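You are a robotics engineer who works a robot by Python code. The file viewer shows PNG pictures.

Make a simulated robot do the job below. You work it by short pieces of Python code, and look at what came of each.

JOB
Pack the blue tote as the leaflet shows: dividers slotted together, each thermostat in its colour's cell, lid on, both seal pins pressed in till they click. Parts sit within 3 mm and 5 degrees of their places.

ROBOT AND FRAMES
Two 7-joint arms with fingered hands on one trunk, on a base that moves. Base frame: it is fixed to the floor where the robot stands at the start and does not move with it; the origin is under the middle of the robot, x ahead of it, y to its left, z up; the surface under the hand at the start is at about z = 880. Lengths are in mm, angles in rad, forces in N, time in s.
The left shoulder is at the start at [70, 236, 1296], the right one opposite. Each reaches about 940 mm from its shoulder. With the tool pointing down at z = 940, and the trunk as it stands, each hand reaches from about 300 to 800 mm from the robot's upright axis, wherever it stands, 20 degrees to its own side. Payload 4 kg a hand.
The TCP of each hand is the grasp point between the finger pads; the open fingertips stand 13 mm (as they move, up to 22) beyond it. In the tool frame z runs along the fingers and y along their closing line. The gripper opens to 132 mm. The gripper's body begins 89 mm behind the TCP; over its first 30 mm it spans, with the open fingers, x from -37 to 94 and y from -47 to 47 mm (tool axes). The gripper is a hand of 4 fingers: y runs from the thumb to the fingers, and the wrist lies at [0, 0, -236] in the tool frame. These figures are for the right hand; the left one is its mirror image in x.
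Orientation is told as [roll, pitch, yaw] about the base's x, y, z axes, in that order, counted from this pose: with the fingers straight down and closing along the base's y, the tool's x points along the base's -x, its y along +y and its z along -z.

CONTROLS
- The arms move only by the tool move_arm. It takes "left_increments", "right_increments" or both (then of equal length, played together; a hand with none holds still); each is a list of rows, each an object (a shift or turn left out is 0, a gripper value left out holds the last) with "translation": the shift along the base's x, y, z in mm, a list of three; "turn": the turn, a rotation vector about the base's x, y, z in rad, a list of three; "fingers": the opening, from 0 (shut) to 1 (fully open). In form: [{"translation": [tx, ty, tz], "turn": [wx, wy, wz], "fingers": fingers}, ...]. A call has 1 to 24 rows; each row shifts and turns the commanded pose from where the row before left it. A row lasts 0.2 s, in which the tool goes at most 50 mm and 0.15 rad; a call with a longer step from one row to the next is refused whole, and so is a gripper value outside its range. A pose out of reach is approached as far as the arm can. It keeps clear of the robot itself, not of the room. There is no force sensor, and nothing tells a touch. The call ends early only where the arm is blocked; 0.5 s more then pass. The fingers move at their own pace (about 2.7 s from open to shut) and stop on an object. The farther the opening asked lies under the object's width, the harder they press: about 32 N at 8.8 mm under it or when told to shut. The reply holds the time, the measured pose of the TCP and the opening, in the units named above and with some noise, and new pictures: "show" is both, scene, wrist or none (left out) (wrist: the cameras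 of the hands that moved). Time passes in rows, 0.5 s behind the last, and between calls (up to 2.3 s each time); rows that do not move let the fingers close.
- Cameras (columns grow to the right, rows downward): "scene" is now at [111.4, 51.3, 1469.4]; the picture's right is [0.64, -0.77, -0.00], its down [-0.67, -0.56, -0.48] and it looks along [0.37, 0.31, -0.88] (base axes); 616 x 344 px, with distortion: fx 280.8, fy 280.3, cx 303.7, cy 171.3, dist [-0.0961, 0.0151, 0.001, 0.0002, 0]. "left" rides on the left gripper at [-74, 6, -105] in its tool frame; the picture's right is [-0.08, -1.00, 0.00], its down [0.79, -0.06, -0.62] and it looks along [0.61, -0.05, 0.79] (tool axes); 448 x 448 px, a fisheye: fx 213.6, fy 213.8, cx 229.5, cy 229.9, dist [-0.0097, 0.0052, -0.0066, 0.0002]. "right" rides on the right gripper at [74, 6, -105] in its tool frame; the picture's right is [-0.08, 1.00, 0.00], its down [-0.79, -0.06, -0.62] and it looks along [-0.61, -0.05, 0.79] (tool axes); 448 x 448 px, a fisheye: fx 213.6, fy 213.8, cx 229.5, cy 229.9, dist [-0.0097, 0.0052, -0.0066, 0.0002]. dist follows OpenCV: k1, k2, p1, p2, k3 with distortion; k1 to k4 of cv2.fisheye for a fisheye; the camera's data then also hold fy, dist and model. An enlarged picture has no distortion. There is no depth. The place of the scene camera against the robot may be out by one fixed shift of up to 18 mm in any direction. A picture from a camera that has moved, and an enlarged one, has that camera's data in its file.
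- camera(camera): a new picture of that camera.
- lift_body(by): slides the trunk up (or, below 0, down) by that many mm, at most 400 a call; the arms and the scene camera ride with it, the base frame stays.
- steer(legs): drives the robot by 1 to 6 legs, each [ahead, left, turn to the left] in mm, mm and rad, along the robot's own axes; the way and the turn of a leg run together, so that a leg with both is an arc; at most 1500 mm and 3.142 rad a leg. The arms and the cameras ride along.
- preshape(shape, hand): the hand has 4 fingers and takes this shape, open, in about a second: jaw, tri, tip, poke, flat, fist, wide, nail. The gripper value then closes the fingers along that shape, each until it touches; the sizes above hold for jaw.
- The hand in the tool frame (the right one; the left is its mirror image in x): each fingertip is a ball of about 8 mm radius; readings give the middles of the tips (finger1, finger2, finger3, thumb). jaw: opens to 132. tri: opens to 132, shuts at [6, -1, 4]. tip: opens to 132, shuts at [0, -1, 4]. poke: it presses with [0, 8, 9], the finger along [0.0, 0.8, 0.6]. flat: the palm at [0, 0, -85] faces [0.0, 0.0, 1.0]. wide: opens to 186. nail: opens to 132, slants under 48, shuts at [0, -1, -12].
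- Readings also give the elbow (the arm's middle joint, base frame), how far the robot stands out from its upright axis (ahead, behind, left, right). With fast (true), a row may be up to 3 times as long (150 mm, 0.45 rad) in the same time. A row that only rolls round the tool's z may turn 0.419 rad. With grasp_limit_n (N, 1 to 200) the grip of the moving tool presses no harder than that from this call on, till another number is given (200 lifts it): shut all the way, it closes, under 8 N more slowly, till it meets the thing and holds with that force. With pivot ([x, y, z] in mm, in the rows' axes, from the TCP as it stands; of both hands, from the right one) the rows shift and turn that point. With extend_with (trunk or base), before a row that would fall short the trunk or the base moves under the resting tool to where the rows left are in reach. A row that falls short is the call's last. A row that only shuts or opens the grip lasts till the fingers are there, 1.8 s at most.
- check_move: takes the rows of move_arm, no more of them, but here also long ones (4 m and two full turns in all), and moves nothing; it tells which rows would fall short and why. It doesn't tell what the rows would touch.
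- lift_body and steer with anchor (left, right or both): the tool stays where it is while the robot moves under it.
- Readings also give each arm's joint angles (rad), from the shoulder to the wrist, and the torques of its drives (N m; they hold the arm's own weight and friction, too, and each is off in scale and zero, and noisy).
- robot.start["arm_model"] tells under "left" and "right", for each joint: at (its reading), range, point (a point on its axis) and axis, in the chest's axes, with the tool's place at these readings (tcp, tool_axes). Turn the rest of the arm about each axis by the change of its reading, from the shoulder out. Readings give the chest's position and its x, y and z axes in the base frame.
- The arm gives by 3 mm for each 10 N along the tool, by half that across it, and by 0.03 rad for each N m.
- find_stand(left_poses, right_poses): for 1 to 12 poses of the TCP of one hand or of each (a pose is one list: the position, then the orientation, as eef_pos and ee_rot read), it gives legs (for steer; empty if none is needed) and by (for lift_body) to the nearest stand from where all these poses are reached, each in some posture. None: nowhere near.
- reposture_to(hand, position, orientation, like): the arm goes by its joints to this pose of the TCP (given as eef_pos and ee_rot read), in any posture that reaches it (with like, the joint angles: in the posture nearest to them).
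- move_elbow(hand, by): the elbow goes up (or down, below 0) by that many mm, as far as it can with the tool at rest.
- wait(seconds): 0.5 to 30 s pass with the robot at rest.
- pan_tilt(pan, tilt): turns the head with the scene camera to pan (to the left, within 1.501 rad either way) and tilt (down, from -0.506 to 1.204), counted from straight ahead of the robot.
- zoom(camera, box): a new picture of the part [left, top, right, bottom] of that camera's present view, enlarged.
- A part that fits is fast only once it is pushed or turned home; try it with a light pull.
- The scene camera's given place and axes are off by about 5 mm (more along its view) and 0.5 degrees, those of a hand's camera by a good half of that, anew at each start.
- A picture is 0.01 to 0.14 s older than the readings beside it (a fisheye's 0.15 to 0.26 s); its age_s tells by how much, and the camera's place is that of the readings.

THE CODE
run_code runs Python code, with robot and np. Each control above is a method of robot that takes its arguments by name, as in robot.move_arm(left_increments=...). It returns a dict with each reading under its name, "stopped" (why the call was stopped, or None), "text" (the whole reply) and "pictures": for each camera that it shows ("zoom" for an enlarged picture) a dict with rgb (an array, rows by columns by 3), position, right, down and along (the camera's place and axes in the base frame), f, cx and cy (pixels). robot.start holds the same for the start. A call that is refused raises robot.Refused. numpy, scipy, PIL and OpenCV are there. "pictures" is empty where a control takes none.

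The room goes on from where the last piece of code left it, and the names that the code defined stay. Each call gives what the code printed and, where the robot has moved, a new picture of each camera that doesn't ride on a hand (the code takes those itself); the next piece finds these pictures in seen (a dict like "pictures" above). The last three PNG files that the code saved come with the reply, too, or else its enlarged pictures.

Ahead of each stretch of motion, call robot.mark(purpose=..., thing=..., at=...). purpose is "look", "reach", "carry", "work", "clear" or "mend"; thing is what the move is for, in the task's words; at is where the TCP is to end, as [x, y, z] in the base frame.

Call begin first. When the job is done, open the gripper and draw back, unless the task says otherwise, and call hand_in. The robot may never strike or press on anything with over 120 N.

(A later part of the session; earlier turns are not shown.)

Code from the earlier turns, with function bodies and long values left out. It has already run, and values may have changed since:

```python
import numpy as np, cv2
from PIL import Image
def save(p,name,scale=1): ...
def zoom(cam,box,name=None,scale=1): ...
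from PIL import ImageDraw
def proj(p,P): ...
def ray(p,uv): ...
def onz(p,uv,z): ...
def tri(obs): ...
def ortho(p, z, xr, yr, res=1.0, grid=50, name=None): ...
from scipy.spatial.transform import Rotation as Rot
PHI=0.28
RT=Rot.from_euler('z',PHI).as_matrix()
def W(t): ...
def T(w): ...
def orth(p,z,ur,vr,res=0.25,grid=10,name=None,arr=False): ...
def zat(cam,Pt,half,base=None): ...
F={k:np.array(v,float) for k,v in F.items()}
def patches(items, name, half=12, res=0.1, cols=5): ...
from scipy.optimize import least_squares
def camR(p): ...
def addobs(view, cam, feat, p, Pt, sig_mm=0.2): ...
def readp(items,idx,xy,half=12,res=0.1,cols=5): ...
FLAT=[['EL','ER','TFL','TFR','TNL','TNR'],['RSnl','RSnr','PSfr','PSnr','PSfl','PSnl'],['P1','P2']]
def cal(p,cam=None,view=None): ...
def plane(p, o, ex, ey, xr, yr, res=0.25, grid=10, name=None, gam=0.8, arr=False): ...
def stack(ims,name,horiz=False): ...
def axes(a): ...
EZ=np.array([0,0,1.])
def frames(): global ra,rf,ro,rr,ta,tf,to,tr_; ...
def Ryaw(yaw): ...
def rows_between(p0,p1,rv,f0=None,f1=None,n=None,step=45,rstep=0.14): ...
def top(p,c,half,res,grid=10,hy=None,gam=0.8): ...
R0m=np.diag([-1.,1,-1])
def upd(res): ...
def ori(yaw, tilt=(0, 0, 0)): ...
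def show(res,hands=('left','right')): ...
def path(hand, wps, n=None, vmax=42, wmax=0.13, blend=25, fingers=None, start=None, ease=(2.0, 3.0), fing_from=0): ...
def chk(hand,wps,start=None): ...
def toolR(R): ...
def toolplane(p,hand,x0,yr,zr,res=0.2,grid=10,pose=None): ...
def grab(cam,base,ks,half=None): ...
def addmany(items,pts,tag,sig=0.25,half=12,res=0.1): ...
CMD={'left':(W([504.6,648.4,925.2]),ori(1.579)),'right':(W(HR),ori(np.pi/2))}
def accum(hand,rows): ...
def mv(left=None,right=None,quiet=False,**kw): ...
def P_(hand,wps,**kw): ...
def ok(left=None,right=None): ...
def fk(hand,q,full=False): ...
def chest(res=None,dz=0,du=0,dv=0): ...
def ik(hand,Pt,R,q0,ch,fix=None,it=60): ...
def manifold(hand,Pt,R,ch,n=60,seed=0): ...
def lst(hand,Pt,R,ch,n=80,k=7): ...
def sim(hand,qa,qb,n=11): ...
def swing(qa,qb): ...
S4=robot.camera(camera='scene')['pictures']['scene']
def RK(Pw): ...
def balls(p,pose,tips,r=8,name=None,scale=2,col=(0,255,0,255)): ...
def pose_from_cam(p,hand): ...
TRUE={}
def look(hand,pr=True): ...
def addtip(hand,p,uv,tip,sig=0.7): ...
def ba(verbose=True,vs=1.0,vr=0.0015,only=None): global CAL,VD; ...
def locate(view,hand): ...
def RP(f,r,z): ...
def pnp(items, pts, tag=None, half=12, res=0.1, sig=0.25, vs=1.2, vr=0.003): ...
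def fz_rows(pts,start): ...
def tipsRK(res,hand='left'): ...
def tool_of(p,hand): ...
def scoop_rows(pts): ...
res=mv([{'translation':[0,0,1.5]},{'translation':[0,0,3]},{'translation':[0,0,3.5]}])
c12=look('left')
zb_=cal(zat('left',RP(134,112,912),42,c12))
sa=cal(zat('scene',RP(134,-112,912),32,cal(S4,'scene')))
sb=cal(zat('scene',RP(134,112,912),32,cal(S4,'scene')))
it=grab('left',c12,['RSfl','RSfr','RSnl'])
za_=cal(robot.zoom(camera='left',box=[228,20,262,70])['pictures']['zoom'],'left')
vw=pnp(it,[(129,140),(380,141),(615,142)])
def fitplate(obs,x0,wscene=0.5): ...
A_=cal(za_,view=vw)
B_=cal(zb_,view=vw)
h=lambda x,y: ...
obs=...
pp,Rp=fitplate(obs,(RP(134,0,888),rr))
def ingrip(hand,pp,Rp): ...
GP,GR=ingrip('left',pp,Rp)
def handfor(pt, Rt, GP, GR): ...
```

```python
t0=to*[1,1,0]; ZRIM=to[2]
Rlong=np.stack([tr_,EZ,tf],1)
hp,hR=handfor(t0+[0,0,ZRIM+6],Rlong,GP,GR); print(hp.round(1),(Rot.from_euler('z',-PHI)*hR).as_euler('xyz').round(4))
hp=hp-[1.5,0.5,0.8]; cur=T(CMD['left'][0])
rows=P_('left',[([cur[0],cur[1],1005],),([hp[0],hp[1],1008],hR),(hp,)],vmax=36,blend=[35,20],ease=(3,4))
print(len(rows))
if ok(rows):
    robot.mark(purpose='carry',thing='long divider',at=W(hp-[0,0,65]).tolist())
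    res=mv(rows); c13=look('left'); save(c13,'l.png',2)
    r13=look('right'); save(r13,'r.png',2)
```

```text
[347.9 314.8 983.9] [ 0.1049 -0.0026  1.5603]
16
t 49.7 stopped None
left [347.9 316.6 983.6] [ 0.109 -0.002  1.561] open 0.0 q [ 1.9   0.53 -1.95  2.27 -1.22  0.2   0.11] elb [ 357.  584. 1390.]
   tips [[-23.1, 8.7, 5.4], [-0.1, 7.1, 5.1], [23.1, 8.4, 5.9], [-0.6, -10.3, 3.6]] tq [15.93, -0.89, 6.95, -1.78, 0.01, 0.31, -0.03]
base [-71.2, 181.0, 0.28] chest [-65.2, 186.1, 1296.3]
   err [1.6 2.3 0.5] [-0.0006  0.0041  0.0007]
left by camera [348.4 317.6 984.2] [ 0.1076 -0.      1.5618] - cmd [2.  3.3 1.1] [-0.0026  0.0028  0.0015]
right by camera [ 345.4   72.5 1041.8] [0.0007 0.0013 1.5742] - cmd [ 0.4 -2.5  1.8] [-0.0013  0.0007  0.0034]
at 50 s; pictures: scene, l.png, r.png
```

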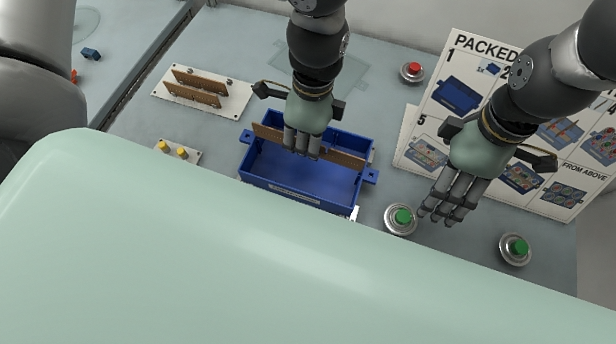

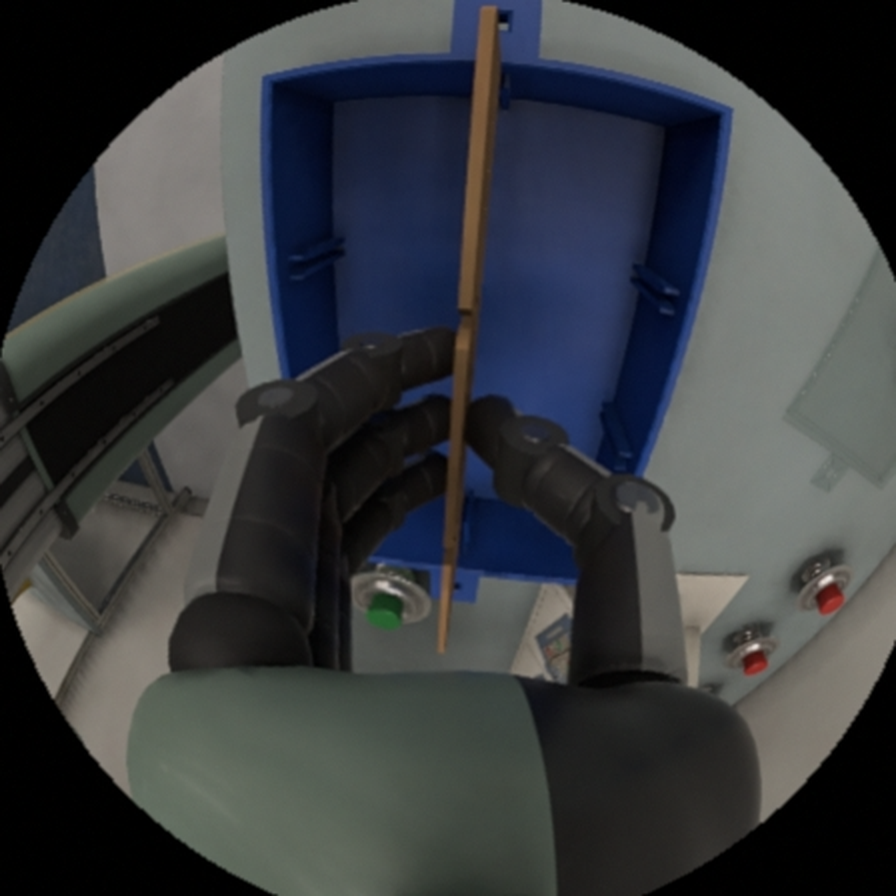

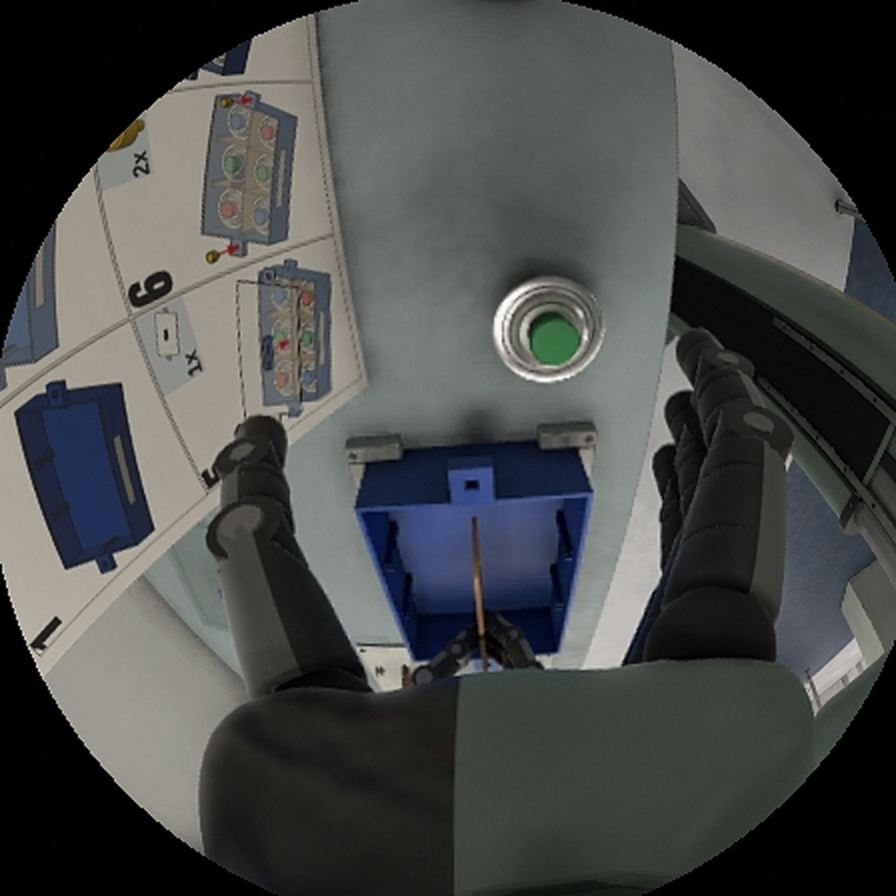

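```python
s13=cal(robot.camera(camera='scene')['pictures']['scene'],'scene')
itL=grab('left',c13,['TFL','TNL','ER']); itR=grab('right',r13,['ER','TFR','TNR','TFL','TNL']); itS=grab('scene',s13,['ER','EL','TFR','TNR','TFL','TNL'])
it=itL+itR+itS; patches(it,'p.png')
def TP(f,r,z): return t0+tf*f+tr_*r+[0,0,z]
def TK(Pw):
    d=T(Pw)-t0; return np.array([d@tf,d@tr_,d[2]]).round(1)
za_=cal(robot.zoom(camera='left',box=[228,20,262,70])['pictures']['zoom'],'left'); zb_=cal(zat('left',TP(0,116,968),42,c13))
zr=cal(zat('right',TP(0,116,972),30,r13))
sa=cal(zat('scene',TP(0,-112,968),32,s13)); sb=cal(zat('scene',TP(0,112,968),32,s13))
def im(p,s=1): return Image.fromarray(np.clip(255*(p['rgb']/255.)**0.75,0,255).astype(np.uint8))
stack([stack([im(za_),im(zb_),im(zr)],'o1.png',True),stack([im(sa),im(sb)],'o1.png',True)],'o1.png')
zt=cal(robot.zoom(camera='left',box=[335,305,385,360])['pictures']['zoom'],'left'); save(zt,'o2.png',1.5)
```

```text
at 50 s; pictures: p.png, o1.png, o2.png
```

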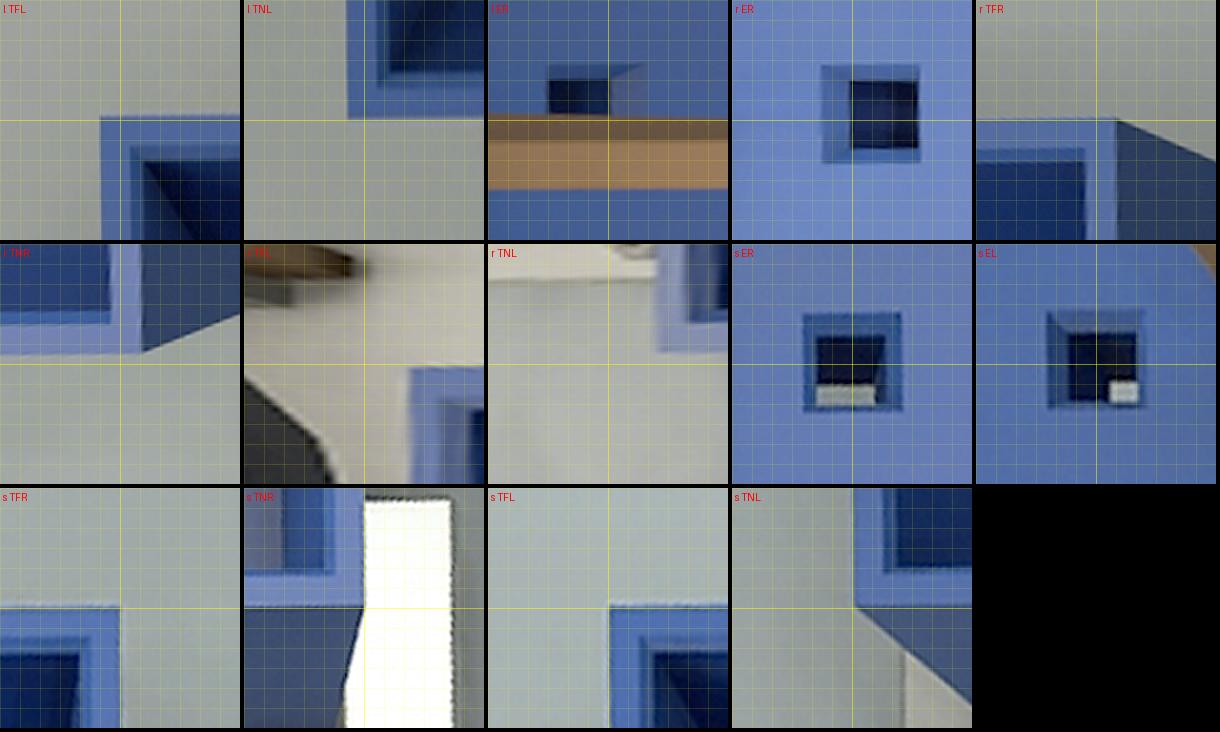

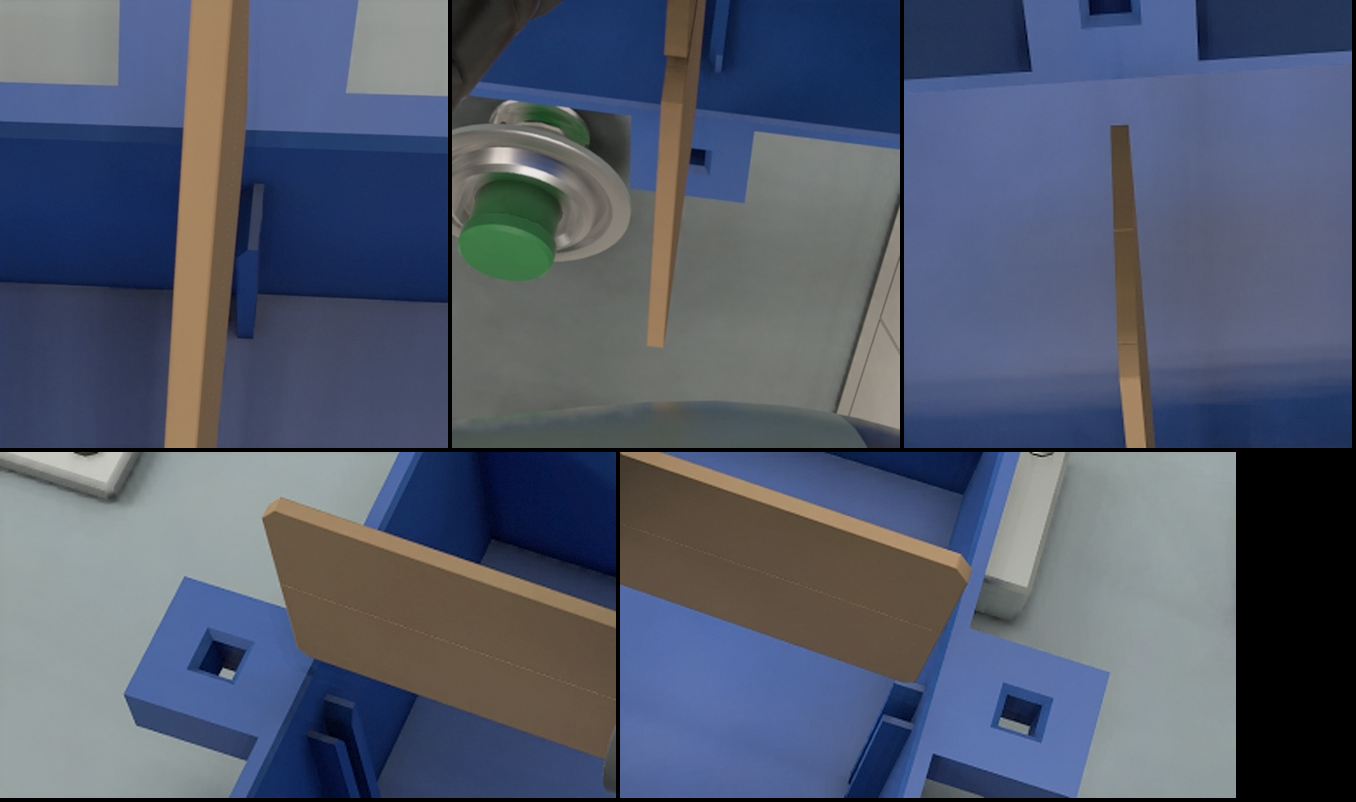

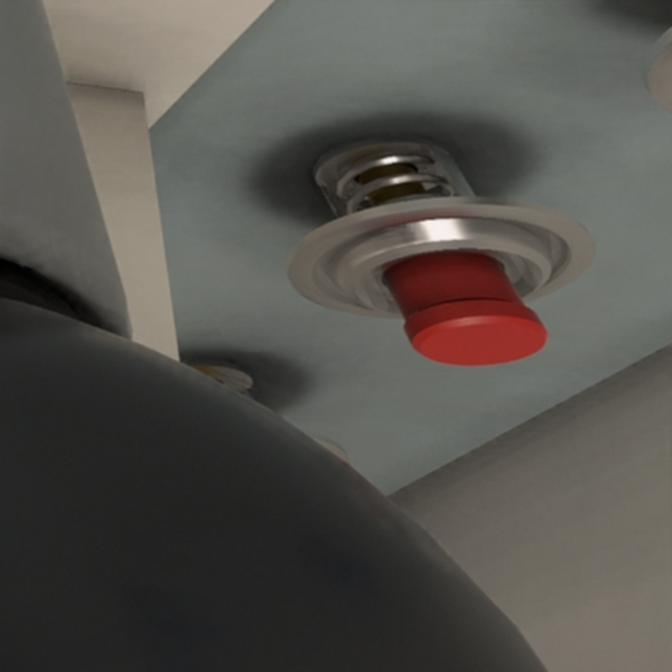

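```python
def pnp_multi(it,pts,**kw):
    out={}
    for cam in ('left','right','scene'):
        idx=[i for i in range(len(it)) if it[i][1]['cam']==cam]
        if not idx or all(pts[i] is None for i in idx): continue
        # keep montage positions: pass a list whose other entries are None
        sub=[(it[i] if i in idx else it[idx[0]]) for i in range(len(it))]
        out[cam]=pnp(sub,[pts[i] if i in idx else None for i in range(len(it))],**kw)
    return out
pnp_multi(it,[(100,116),(348,118),(596,115),(871,114),(1117,118),(143,353),(411,368),(657,352),(852,362),(1096,359),(121,606),(365,605),(610,606),(856,605)])
A_=cal(za_,view='nowleft'); B_=cal(zb_,view='nowleft'); C_=cal(zr,view='nowright'); sa=cal(sa,view='nowscene'); sb=cal(sb,view='nowscene')
obs=[(A_,(191,2),(0,50,-1.5),0),(A_,(165,445),(0,50,-1.5),0),(A_,(229,5),(0,50,1.5),0),(A_,(197,445),(0,50,1.5),0),(A_,(244,150),(0,0,1.5),0),(A_,(217,445),(0,0,1.5),0),
(B_,(196,346),(113,50,-1.5)),(B_,(211,347),(113,50,1.5)),
(C_,(207,126),(116,2,1.5)),(C_,(224,126),(116,2,-1.5)),(C_,(210,230),(116,25,1.5)),(C_,(228,230),(116,25,-1.5)),(C_,(214,343),(116,46,1.5)),(C_,(233,343),(116,46,-1.5)),
(sa,(274,58),(-113,50,-1.5)),(sa,(264,65),(-116,46,-1.5)),(sa,(298,193),(-116,2,-1.5)),(sb,(334,114),(113,50,-1.5)),(sb,(344,128),(116,46,-1.5)),(sb,(285,230),(113.5,0,-1.5)),(sb,(293,228),(116,2,-1.5))]
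pp,Rp=fitplate(obs,(TP(0,0,951),tr_),1.0)
for m in [(-116,0,0),(116,0,0),(-116,50,0),(116,50,0)]: print(m,TK(W(pp+Rp@np.array(m))))
GP,GR=ingrip('left',pp,Rp); print(GP.round(2),GR.round(4))
print('inner wall L (left cam, chamfer foot)',TK(onz(A_,(100,143),ZRIM-2)),'floor',TK(onz(A_,(100,287),884.5)),'rim outer',TK(onz(A_,(60,84),ZRIM)),'rim inner',TK(onz(A_,(100,124),ZRIM)))
print('far rib',TK(onz(A_,(259,185),ZRIM-10.5)),TK(onz(A_,(246,337),884.5)))
print({k:TK(W(F[k])).tolist() for k in FLAT[0]})
```

```text
view delta [-0.2 -1.6 -0.3] [-0.1  0.9 -1.1] res [0.13 0.08 0.05]
left located [348.1 316.  983.9] [0.1085 0.0001 1.5607] - cmd [1.7 1.7 0.8] [-0.0027  0.0037  0.0004]
view delta [-0.6  0.5  0.7] [ 2.4  0.6 -0.8] res [0.08 0.1  0.06 0.12 0.06]
right located [ 344.7   73.2 1042.7] [ 0.0012 -0.0012  1.5735] - cmd [-0.3 -1.8  2.7] [0.0012 0.0012 0.0027]
view delta [-0.2  0.2  0.4] [-0.2  0.3  0.1] res [0.08 0.23 0.02 0.04 0.07 0.19]
res [0.24 0.17 0.56 0.29 0.38 0.29 0.76 0.49 0.61 0.8  0.73 0.94 1.   1.26 0.65 1.1  1.24 1.7  1.72 1.62 1.57]
(-116, 0, 0) [   1.6 -118.1  954.6]
(116, 0, 0) [ -0.8 113.9 949.8]
(-116, 50, 0) [   1.8 -117.  1004.6]
(116, 50, 0) [ -0.6 114.9 999.7]
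[-0.76 -4.21 31.44] [[ 0.9997  0.0211 -0.0111]
 [-0.0132  0.104  -0.9945]
 [ 0.0198 -0.9943 -0.1043]]
inner wall L (left cam, chamfer foot) [ -16.4 -117.2  942.7] floor [ -25.5 -116.6  884.5] rim outer [ -21.2 -121.   944.7] rim inner [ -16.1 -118.1  944.7]
far rib [   4.3 -116.5  934.2] [   3.6 -110.9  884.5]
{'EL': [-0.0, -134.9, 944.7], 'ER': [0.0, 135.0, 944.7], 'TFL': [81.4, -120.9, 944.7], 'TFR': [81.4, 121.0, 944.7], 'TNL': [-81.4, -121.0, 944.7], 'TNR': [-81.4, 120.9, 944.7]}
at 50 s; pictures: none, as the robot has not moved
```

```python
a=plane(sa,TP(0.1,0,0),tr_,EZ,(-135,-95),(935,1010),0.1,5); b=plane(sb,TP(-2.3,0,0),tr_,EZ,(95,135),(935,1010),0.1,5)
c_=plane(C_,TP(0,114,0),-tf,EZ,(-15,15),(935,1010),0.1,5)
stack([a,b,c_],'o1.png',True)
for p_,uv in [(sa,(274,58)),(sb,(334,114))]: print(TK(p_['position']))
print(TK(C_['position']),TK(A_['position']))
```

```text
[-251.3   77.8 1459. ]
[-251.3   77.8 1459. ]
[  -5.7  315.8 1149. ] [   7.8  -74.3 1092.3]
at 50 s; pictures: o1.png
```

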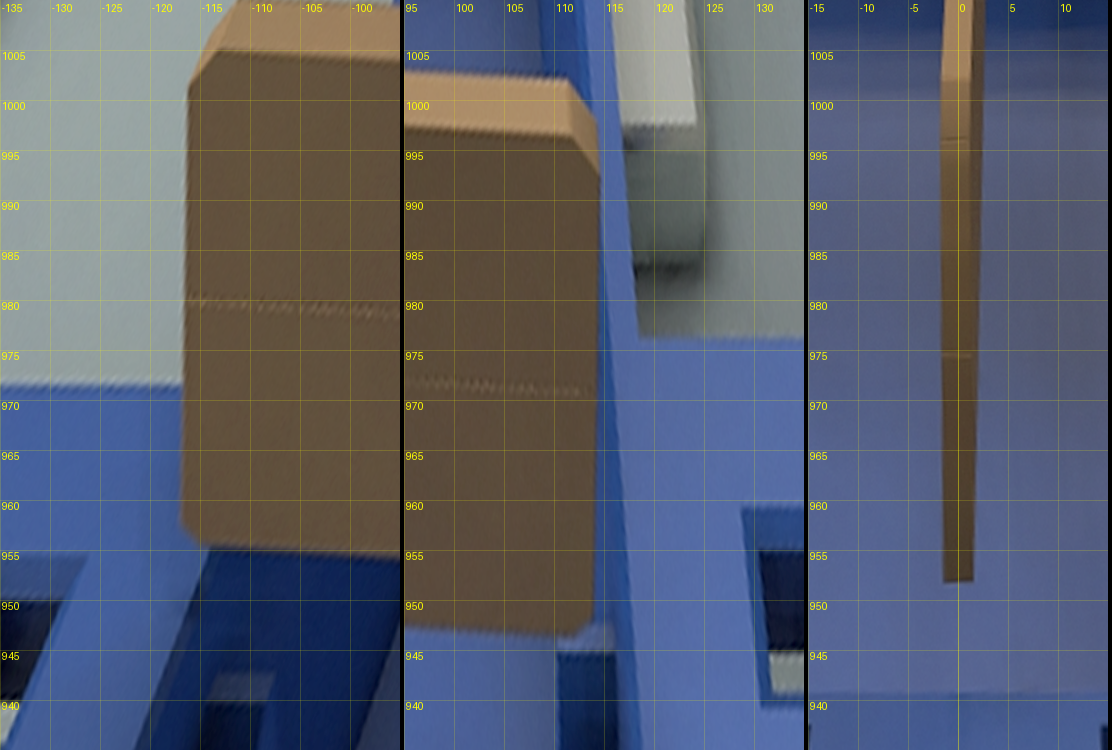

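```python
GP0=np.array([0.27,-4.09,32.99]); GR0=np.array([[0.9998,-0.0026,-0.0216],[-0.0212,0.1047,-0.9943],[-0.0049,-0.9945,-0.1046]])
pos,R=TRUE['left']; M=toolR(R)
for m in [(113,50,-1.5),(113,50,1.5)]: print(proj(B_,pos+M@(GP0+GR0@np.array(m))).round(1))
for m in [(-116,2,1.5),(-116,46,1.5)]: print(proj(A_,pos+M@(GP0+GR0@np.array(m))).round(1))
for m in [(-116,0,0),(116,0,0)]: print(TK(pos+M@(GP0+GR0@np.array(m))))
zn=cal(zat('left',TP(0,-39,1000),14,c13),view='nowleft'); zn2=cal(zat('left',TP(0,39,1000),14,c13),view='nowleft')
zw=cal(robot.zoom(camera='left',box=[235,8,255,40])['pictures']['zoom'],'left',view='nowleft')
def overlay(p,pp,Rp,L=116,notch=(-39.3,39.3),up=True):
    I=im(p); d=ImageDraw.Draw(I,'RGBA')
    if up:
        o=[(-L,2),(-L,46),(-L+3,50)]
        for c_ in notch: o+=[(c_-5,50),(c_-1.8,46),(c_-1.8,25),(c_+1.8,25),(c_+1.8,46),(c_+5,50)]
        o+=[(L-3,50),(L,46),(L,2),(L-2,0),(-L+2,0),(-L,2)]
    else:
        o=[(-L,4),(-L,48),(-L+2,50),(L-2,50),(L,48),(L,4),(L-3,0),(5,0),(1.8,4),(1.8,25),(-1.8,25),(-1.8,4),(-5,0),(-L+3,0),(-L,4)]
    for n_,col in ((-1.5,(0,255,0,160)),(1.5,(255,0,0,160))):
        uv=proj(p,W(np.array([pp+Rp@np.array([a_,b_,n_]) for a_,b_ in o])))
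        for u0,u1 in zip(uv[:-1],uv[1:]):
            if min(u0[0],u1[0])>-9000: d.line([tuple(u0),tuple(u1)],fill=col)
    return I
stack([overlay(q,pp,Rp) for q in (zw,zn,zn2)],'o1.png',True)
```

```text
[[198.4 348.4]]
[[215.1 350.7]]
[[238.7 111. ]]
[[ 239.3 -212.6]]
[   0.  -117.1  950.3]
[  0.1 114.9 951. ]
at 50 s; pictures: o1.png
```

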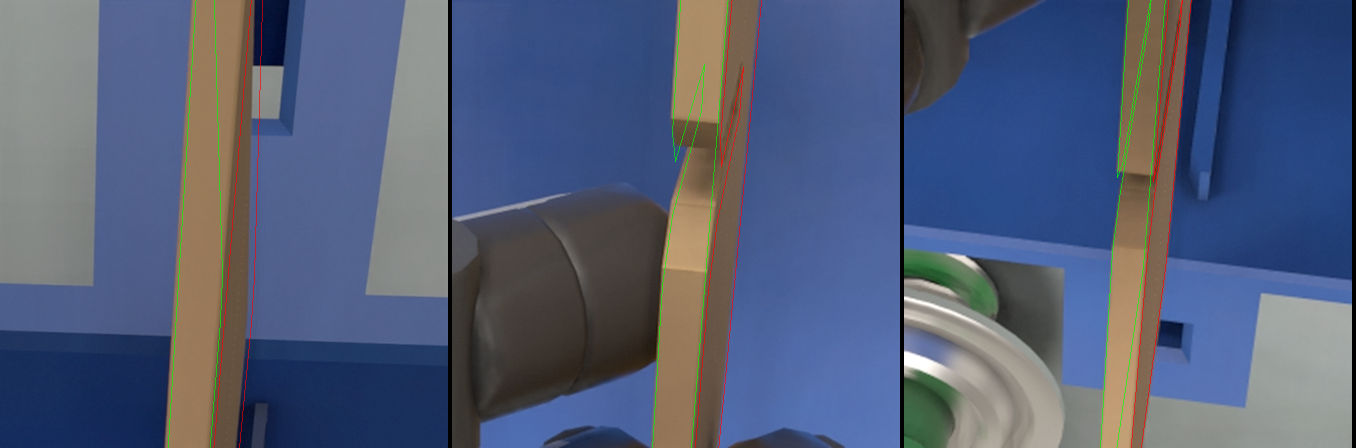

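```python
def fitplate(obs,x0,wscene=1.0,freeL=False):
    B0=np.stack([x0[1],EZ,np.cross(EZ,x0[1])],1)
    def f(x):
        R=Rot.from_rotvec(x[3:6]).as_matrix()@B0; r=[]
        for o in obs:
            p,uv,m=o[:3]; m=np.array(m,float)
            if abs(m[0])>60: m[0]+=np.sign(m[0])*x[6]
            P=W(x[:3]+R@m); d=ray(p,uv); q=P-p['position']; w=wscene if p['cam']=='scene' else 1
            if len(o)>3:
                n=np.cross(d,W(R[:,o[3]])); n/=np.linalg.norm(n); r.append(w*n*(q@n))
            else: r.append(w*(q-d*(q@d)))
        return np.r_[np.concatenate(r),x[6]*(0.01 if freeL else 100)]
    s=least_squares(f,np.r_[x0[0],0,0,0,0]); x=s.x
    print('res',np.linalg.norm(s.fun[:-1].reshape(-1,3),axis=1).round(2),'dL',x[6].round(2))
    return x[:3],Rot.from_rotvec(x[3:6]).as_matrix()@B0
obs2=obs+[(zn,(672-452,118),(-44,50,-1.5)),(zn,(720-452,123),(-44,50,1.5)),(zn,(663-452,267),(-34.6,50,-1.5)),(zn,(707-452,270),(-34.6,50,1.5)),(zn2,(1120-904,172),(34.6,50,-1.5)),(zn2,(1153-904,176),(34.6,50,1.5)),(A_,(247,100),(-116,2,1.5))]
for ob in (obs2,[o for o in obs2 if o[0]['cam']!='right'],[o for o in obs2 if o[0]['cam']!='scene']):
    pp,Rp=fitplate(ob,(TP(0,0,951),tr_),1.0,True)
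    print([TK(W(pp+Rp@np.array(m))).tolist() for m in [(-116,0,0),(116,0,0),(-116,50,0),(116,50,0)]])
```

```text
res [0.29 0.21 0.58 0.31 0.36 0.27 1.18 0.95 0.64 0.78 0.75 0.92 0.86 1.11 0.72 1.04 1.38 1.44 1.36 1.84 1.37 0.79 0.78 0.49 0.62 0.22 0.2  0.86] dL -0.47
[[1.5, -118.1, 953.7], [-0.8, 113.8, 949.6], [1.7, -117.2, 1003.7], [-0.6, 114.7, 999.5]]
res [0.55 0.36 0.84 0.46 0.21 0.   1.42 1.06 0.51 0.88 1.53 0.94 0.84 1.24 0.47 0.72 0.71 0.42 0.54 0.62 0.41 0.76] dL -0.46
[[1.4, -118.1, 953.6], [-2.1, 113.9, 949.9], [2.0, -117.3, 1003.6], [-1.4, 114.7, 999.9]]
res [0.11 0.09 0.11 0.06 0.02 0.02 0.18 0.5  0.14 0.2  0.33 0.31 0.15 0.41 0.22 0.2  0.15 0.07 0.12 0.25 0.09] dL 0.17
[[1.0, -117.5, 951.2], [-0.1, 114.5, 950.5], [1.0, -117.4, 1001.2], [-0.0, 114.6, 1000.5]]
at 50 s; pictures: none, as the robot has not moved
```

```python
print(sa['age_s'],A_['age_s'],C_['age_s'])
res=upd(robot.wait(seconds=0.5)); show(res,['left'])
c14=look('left'); r14=look('right'); s14=cal(robot.camera(camera='scene')['pictures']['scene'],'scene')
za2=cal(robot.zoom(camera='left',box=[228,20,262,70])['pictures']['zoom'],'left'); zb2=cal(zat('left',TP(0,116,968),42,c13)); zr2=cal(zat('right',TP(0,116,972),30,r13))
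sa2=cal(zat('scene',TP(0,-112,968),32,s13)); sb2=cal(zat('scene',TP(0,112,968),32,s13))
stack([stack([im(za2),im(zb2),im(zr2)],'o1.png',True),stack([im(sa2),im(sb2)],'o1.png',True)],'o1.png')
```

```text
0.043 0.179 0.22
t 50.2 stopped None
left [347.9 316.6 983.6] [ 0.109 -0.002  1.561] open 0.0 q [ 1.9   0.53 -1.95  2.27 -1.22  0.2   0.11] elb [ 357.  584. 1390.]
   tips [[-23.1, 8.7, 5.4], [-0.1, 7.1, 5.1], [22.9, 6.8, 5.5], [-0.6, -10.3, 3.6]] tq [16.5, -1.91, 6.58, -1.54, -0.15, 0.37, 0.07]
base [-71.2, 181.0, 0.28] chest [-65.2, 186.1, 1296.3]
left by camera [348.4 317.5 984.2] [ 0.1077 -0.      1.5617] - cmd [2.  3.2 1.1] [-0.0026  0.0029  0.0015]
right by camera [ 345.4   72.5 1041.8] [0.0008 0.0013 1.5743] - cmd [ 0.4 -2.5  1.8] [-0.0013  0.0008  0.0035]
at 50 s; pictures: scene, o1.png
```

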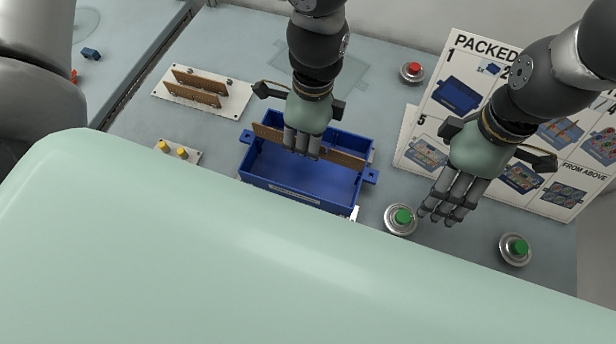

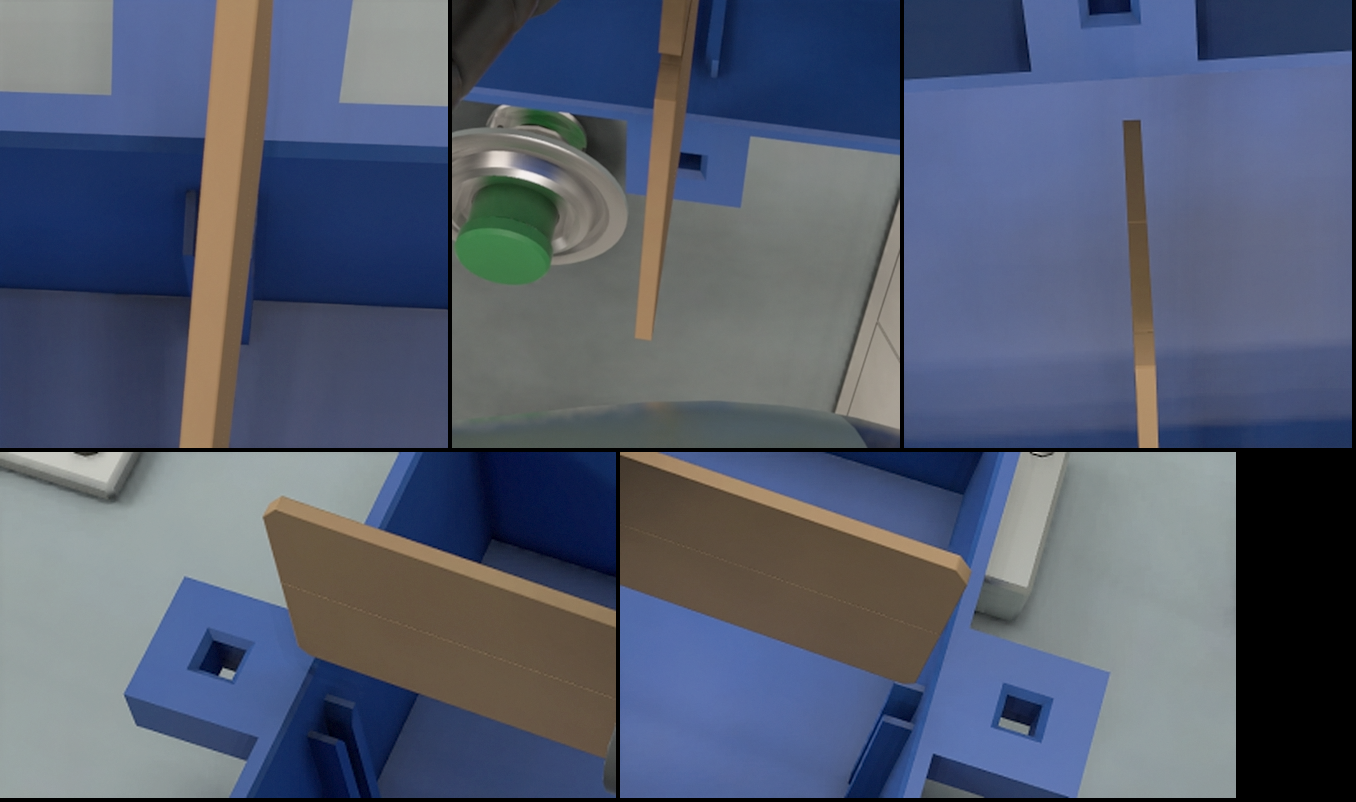

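```python
itL=grab('left',c14,['TFL','TNL','ER','EL']); patches(itL,'p.png')
res=upd(robot.wait(seconds=0.5)); print(res['left_fingertips'])
za3=cal(robot.zoom(camera='left',box=[228,20,262,70])['pictures']['zoom'],'left'); zb3=cal(zat('left',TP(0,116,968),42,c13)); zr3=cal(zat('right',TP(0,116,972),30,r13))
stack([im(za3),im(zb3),im(zr3)],'o1.png',True)
```

```text
[[-22.7, 8.1, 6.6], [-0.1, 7.1, 5.1], [22.9, 6.8, 5.5], [-0.6, -10.3, 3.6]]
at 51 s; pictures: scene, p.png, o1.png
```

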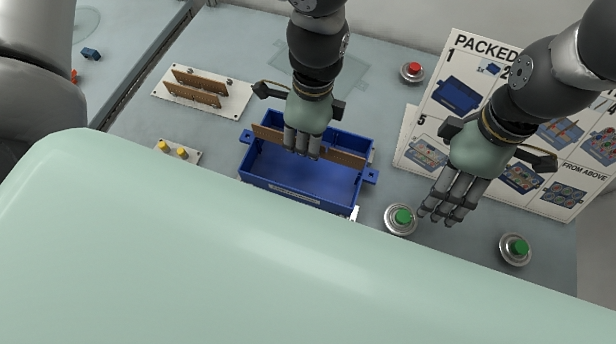

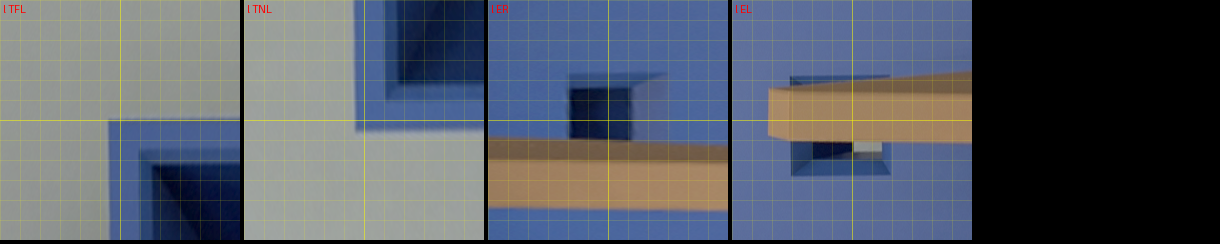

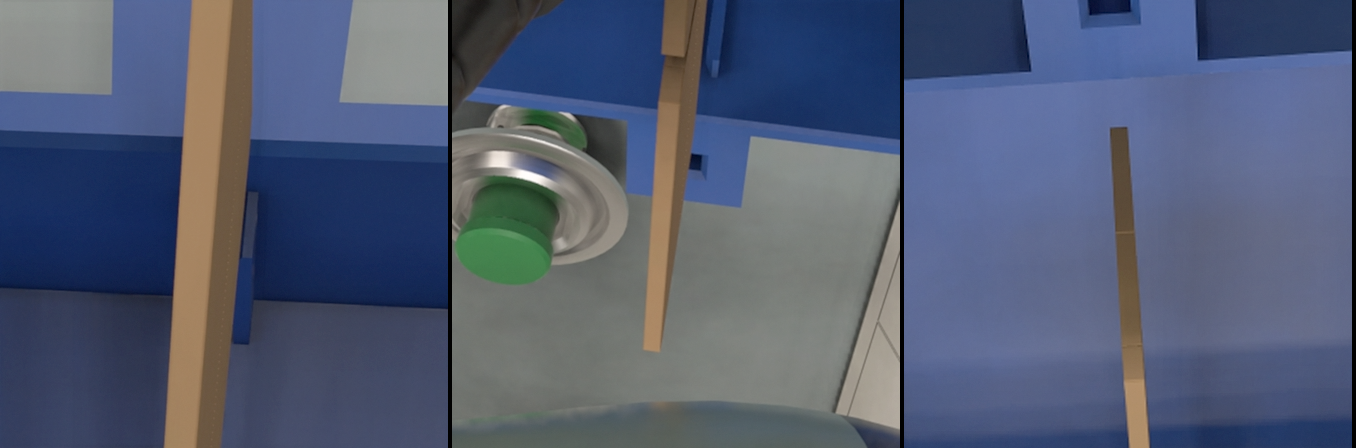

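```python
pnp(itL,[(108,120),(356,131),(618,122),(840,126)])
def brown(p):
    a=p['rgb'].astype(float); return (a[...,0]-a[...,2])/(a.sum(-1)+10)
def edge_f(p,r,z,side,fr=(-12,12),org=None,ef=None,er=None):
    # f of the brown silhouette's edge on the line (r,z), in the tote frame
    org=t0 if org is None else org; ef=tf if ef is None else ef; er=tr_ if er is None else er
    fs=np.arange(fr[0],fr[1],0.05); uv=proj(p,W(org+ef*fs[:,None]+er*r+EZ*z)).astype(np.float32)
    b=cv2.remap(brown(p).astype(np.float32),uv[None,:,0],uv[None,:,1],cv2.INTER_LINEAR,borderValue=-1)[0]
    i=np.where(b>0.0)[0]
    return np.nan if len(i)==0 else (fs[i[-1]] if side>0 else fs[i[0]])
def ends(za,zr,zb):
    za=cal(za,view='nowleft'); zr=cal(zr,view='nowright')
    return np.round([edge_f(za,-110,zb,1)-1.5,edge_f(za,-100,zb+50,-1)+1.5,(edge_f(zr,114.5,zb+4,1)+edge_f(zr,114.5,zb+4,-1))/2,edge_f(zr,114.5,zb+44,1)-1.5],1)
print('left bottom, left top, right bottom, right top')
print(ends(za2,zr2,951),ends(za3,zr3,951))
for i in range(3):
    res=upd(robot.wait(seconds=0.7)); 
    za3=cal(robot.zoom(camera='left',box=[228,20,262,70])['pictures']['zoom'],'left'); zr3=cal(zat('right',TP(0,116,972),30,r13))
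    print(ends(za3,zr3,951),res['left_fingertips'])
stack([im(za3),im(zr3)],'o1.png',True)
```

```text
view delta [ 0.5 -0.8 -1.1] [ 0.3  0.1 -1.4] res [0.06 0.09 0.05 0.08]
left located [348.7 316.8 983.1] [ 0.1078 -0.0004  1.5603] - cmd [ 2.3  2.5 -0. ] [-0.0022  0.0029  0.0001]
left bottom, left top, right bottom, right top
[ 3.8  3.5 -2.1 -2.1] [ 2.3  1.8  0.1 -0.3]
[ 2.3  1.8  0.1 -0.3] [[-22.7, 8.1, 6.6], [-0.1, 7.1, 5.1], [22.9, 6.8, 5.5], [-0.6, -10.3, 3.6]]
[ 2.3  1.8  0.1 -0.3] [[-22.7, 8.1, 6.6], [-0.1, 7.1, 5.1], [22.9, 6.8, 5.5], [-0.6, -10.3, 3.6]]
[ 2.3  1.8  0.1 -0.3] [[-22.7, 8.1, 6.6], [-0.1, 7.1, 5.1], [22.9, 6.8, 5.5], [-0.6, -10.3, 3.6]]
at 53 s; pictures: scene, o1.png
```

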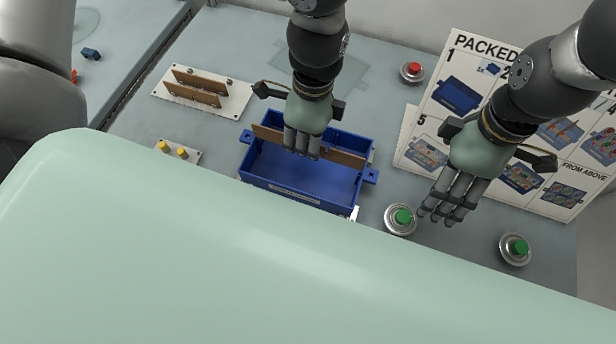

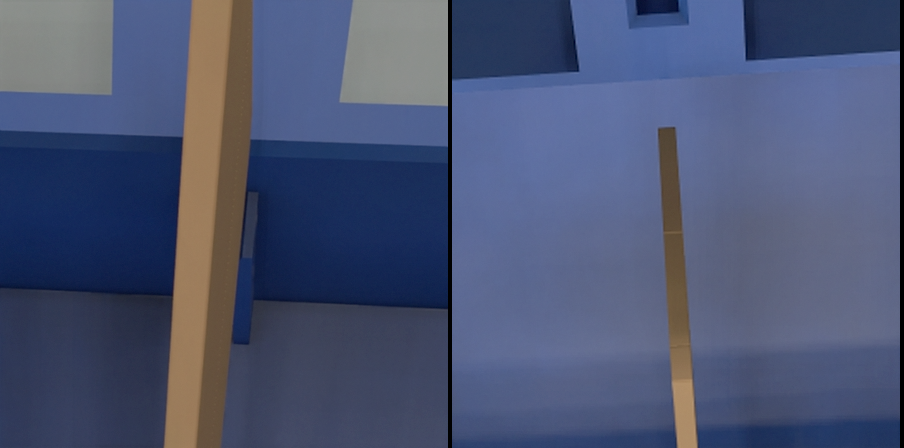

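```python
def plate_r(zb,fl,fr_,L=116,s=None):
    s=s or s13
    out=[]
    for sg,f_ in ((-1,fl),(1,fr_)):
        p=cal(zat('scene',TP(0,sg*L,zb+22),30,s),view='nowscene')
        rs=np.arange(-12,12,0.05)+sg*L
        uv=proj(p,W(t0+tf*(f_-1.5)+tr_*rs[:,None]+EZ*(zb+(33 if sg<0 else 30)))).astype(np.float32)
        b=cv2.remap(brown(p).astype(np.float32),uv[None,:,0],uv[None,:,1],cv2.INTER_LINEAR,borderValue=-1)[0]; i=np.where(b>0.03)[0]
        zs_=np.arange(zb+40,zb+65,0.05); uv=proj(p,W(t0+tf*(f_+1.5)+tr_*sg*(L-12)+EZ*zs_[:,None])).astype(np.float32)
        b=cv2.remap(brown(p).astype(np.float32),uv[None,:,0],uv[None,:,1],cv2.INTER_LINEAR,borderValue=-1)[0]; j=np.where(b>0.03)[0]
        out.append((round(rs[i[0] if sg<0 else i[-1]],1),round(zs_[j[-1]]-50,1)))
    return out
print('ends r, bottom z',plate_r(951,2.0,-0.1))
```

```text
ends r, bottom z [(np.float64(-118.3), np.float64(948.9)), (np.float64(114.2), np.float64(949.7))]
at 53 s; pictures: 325_zoom.png, 326_zoom.png
```

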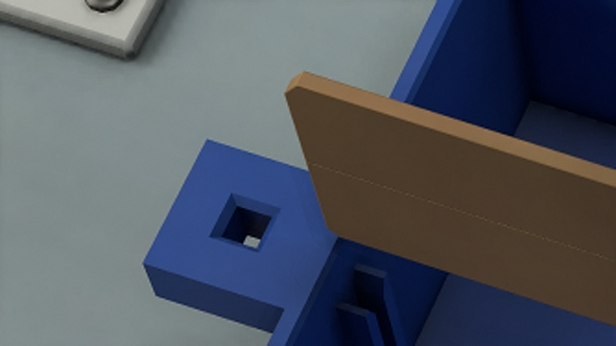

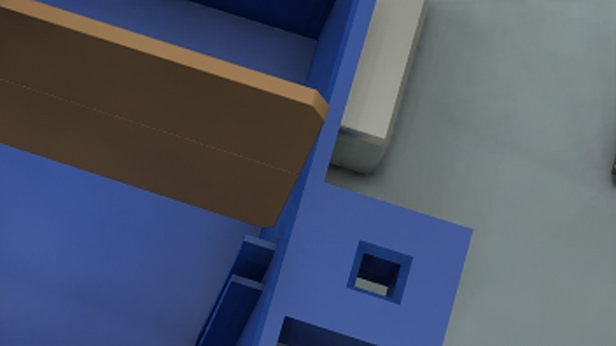

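```python
def nudge(hand,df=0,dr=0,dz=0,yaw=0,n=2,tail=1,tilt=(0,0,0),**kw):
    d=W(tf*df+tr_*dr+EZ*dz)/n; w=W(np.array(tilt,float)+EZ*yaw)/n
    rows=[{'translation':d.tolist(),'turn':w.tolist()} for i in range(n)]+[{} for i in range(tail)]
    return mv(**{hand:rows},**kw)
res=nudge('left',-1.15,2.05,-2.0,0.0095,n=2,tail=2)
c14=look('left'); r14=look('right',False)
itL=grab('left',c14,['TFL','TNL','ER','EL']); patches(itL,'p.png')
za3=cal(robot.zoom(camera='left',box=[228,20,262,70])['pictures']['zoom'],'left'); zr3=cal(zat('right',TP(0,116,972),30,r13))
print(ends(za3,zr3,947.5),plate_r(947.5,0,0))
stack([im(za3),im(zr3)],'o1.png',True)
```

```text
t 53.7 stopped None
left [346.5 313.4 982.3] [0.111 0.001 1.571] open 0.0 q [ 1.92  0.52 -1.97  2.26 -1.2   0.2   0.13] elb [ 356.  581. 1390.]
   tips [[-23.1, 7.1, 4.9], [-0.1, 7.1, 5.1], [22.9, 6.8, 5.5], [-0.6, -10.3, 3.6]] tq [16.06, -0.77, 7.09, -1.68, -0.05, 0.39, -0.03]
base [-71.2, 181.0, 0.28] chest [-65.1, 186.2, 1295.9]
   err [1.3 1.2 1.2] [-0.0036  0.0061  0.0012]
left by camera [348.  314.3 983. ] [0.1124 0.0009 1.5669] - cmd [2.7 2.  1.9] [-0.0036  0.0075 -0.0029]
[ 2.   2.1 -1.5 -1.2] [(np.float64(-114.4), np.float64(952.6)), (np.float64(117.3), np.float64(944.2))]
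at 54 s; pictures: scene, p.png, o1.png
```

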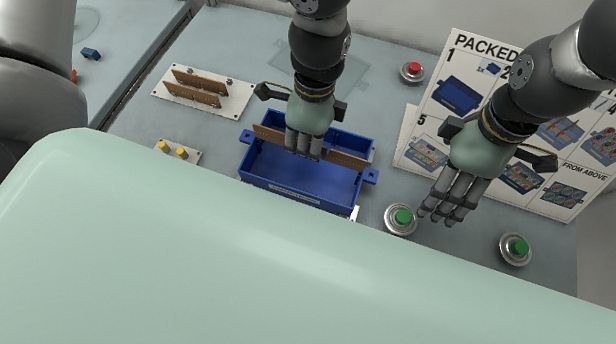

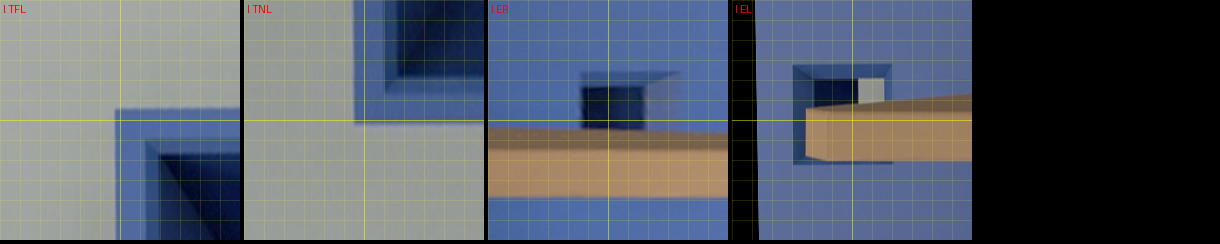

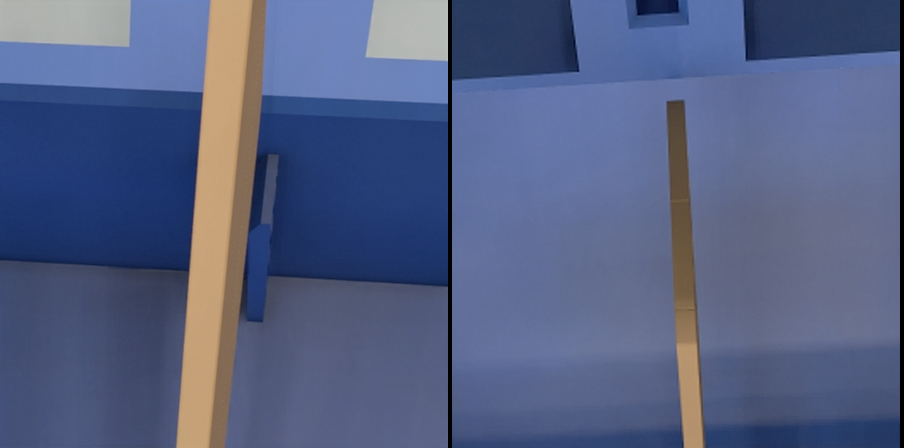

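```python
pnp(itL,[(115,109),(354,124),(630,121),(842,114)])
e=ends(za3,zr3,948); print(e,plate_r(948,e[1],e[3]))
```

```text
view delta [-0.5 -0.5 -1.4] [ 1.2 -0.6  2.1] res [0.11 0.05 0.07 0.16]
left located [347.7 313.9 981.5] [ 0.1118 -0.0002  1.569 ] - cmd [2.4 1.7 0.3] [-0.0024  0.0069 -0.0008]
[ 1.   1.1 -1.5 -1.2] [(np.float64(-115.2), np.float64(950.5)), (np.float64(117.0), np.float64(946.4))]
at 54 s; pictures: 339_zoom.png, 340_zoom.png
```

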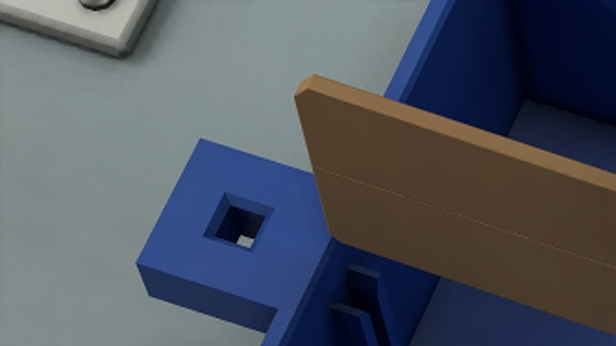

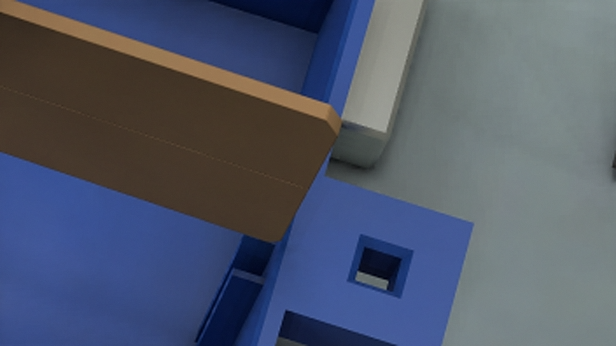

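```python
rows=[{'translation':W(tf*0.15-tr_*0.5-EZ*1.5).tolist(),'turn':[0,0,0.009]}]+[{'translation':[0,0,-2.5]} for i in range(4)]+[{},{}]
res=mv(rows)
c14=look('left'); r14=look('right',False)
itL=grab('left',c14,['TFL','TNL','ER','EL']); patches(itL,'p.png')
za3=cal(robot.zoom(camera='left',box=[228,16,262,66])['pictures']['zoom'],'left'); zr3=cal(zat('right',TP(0,116,965),30,r13))
zb3=cal(zat('left',TP(0,116,945),25,c14))
sa2=cal(zat('scene',TP(0,-112,955),28,s13)); sb2=cal(zat('scene',TP(0,112,955),28,s13))
stack([stack([im(za3),im(zb3),im(zr3)],'o1.png',True),stack([im(sa2),im(sb2)],'o1.png',True)],'o1.png')
```

```text
t 55.2 stopped None
left [346.6 314.7 969.5] [ 0.104 -0.004  1.578] open 0.0 q [ 1.89  0.51 -1.98  2.26 -1.19  0.16  0.14] elb [ 361.  579. 1383.]
   tips [[-23.1, 7.1, 4.9], [-0.1, 7.1, 5.1], [22.9, 6.8, 5.5], [-0.6, -10.3, 3.6]] tq [15.91, -1.25, 6.51, -1.46, -0.06, 0.4, 0.03]
base [-71.2, 181.0, 0.28] chest [-65.1, 186.1, 1295.9]
   err [ 1.2  1.9 -0.1] [ 0.0014 -0.0009 -0.0008]
left by camera [347.6 313.2 971.5] [ 0.1043 -0.0029  1.5785] - cmd [2.2 0.5 1.8] [ 0.0003 -0.0006 -0.0003]
at 55 s; pictures: scene, p.png, o1.png
```

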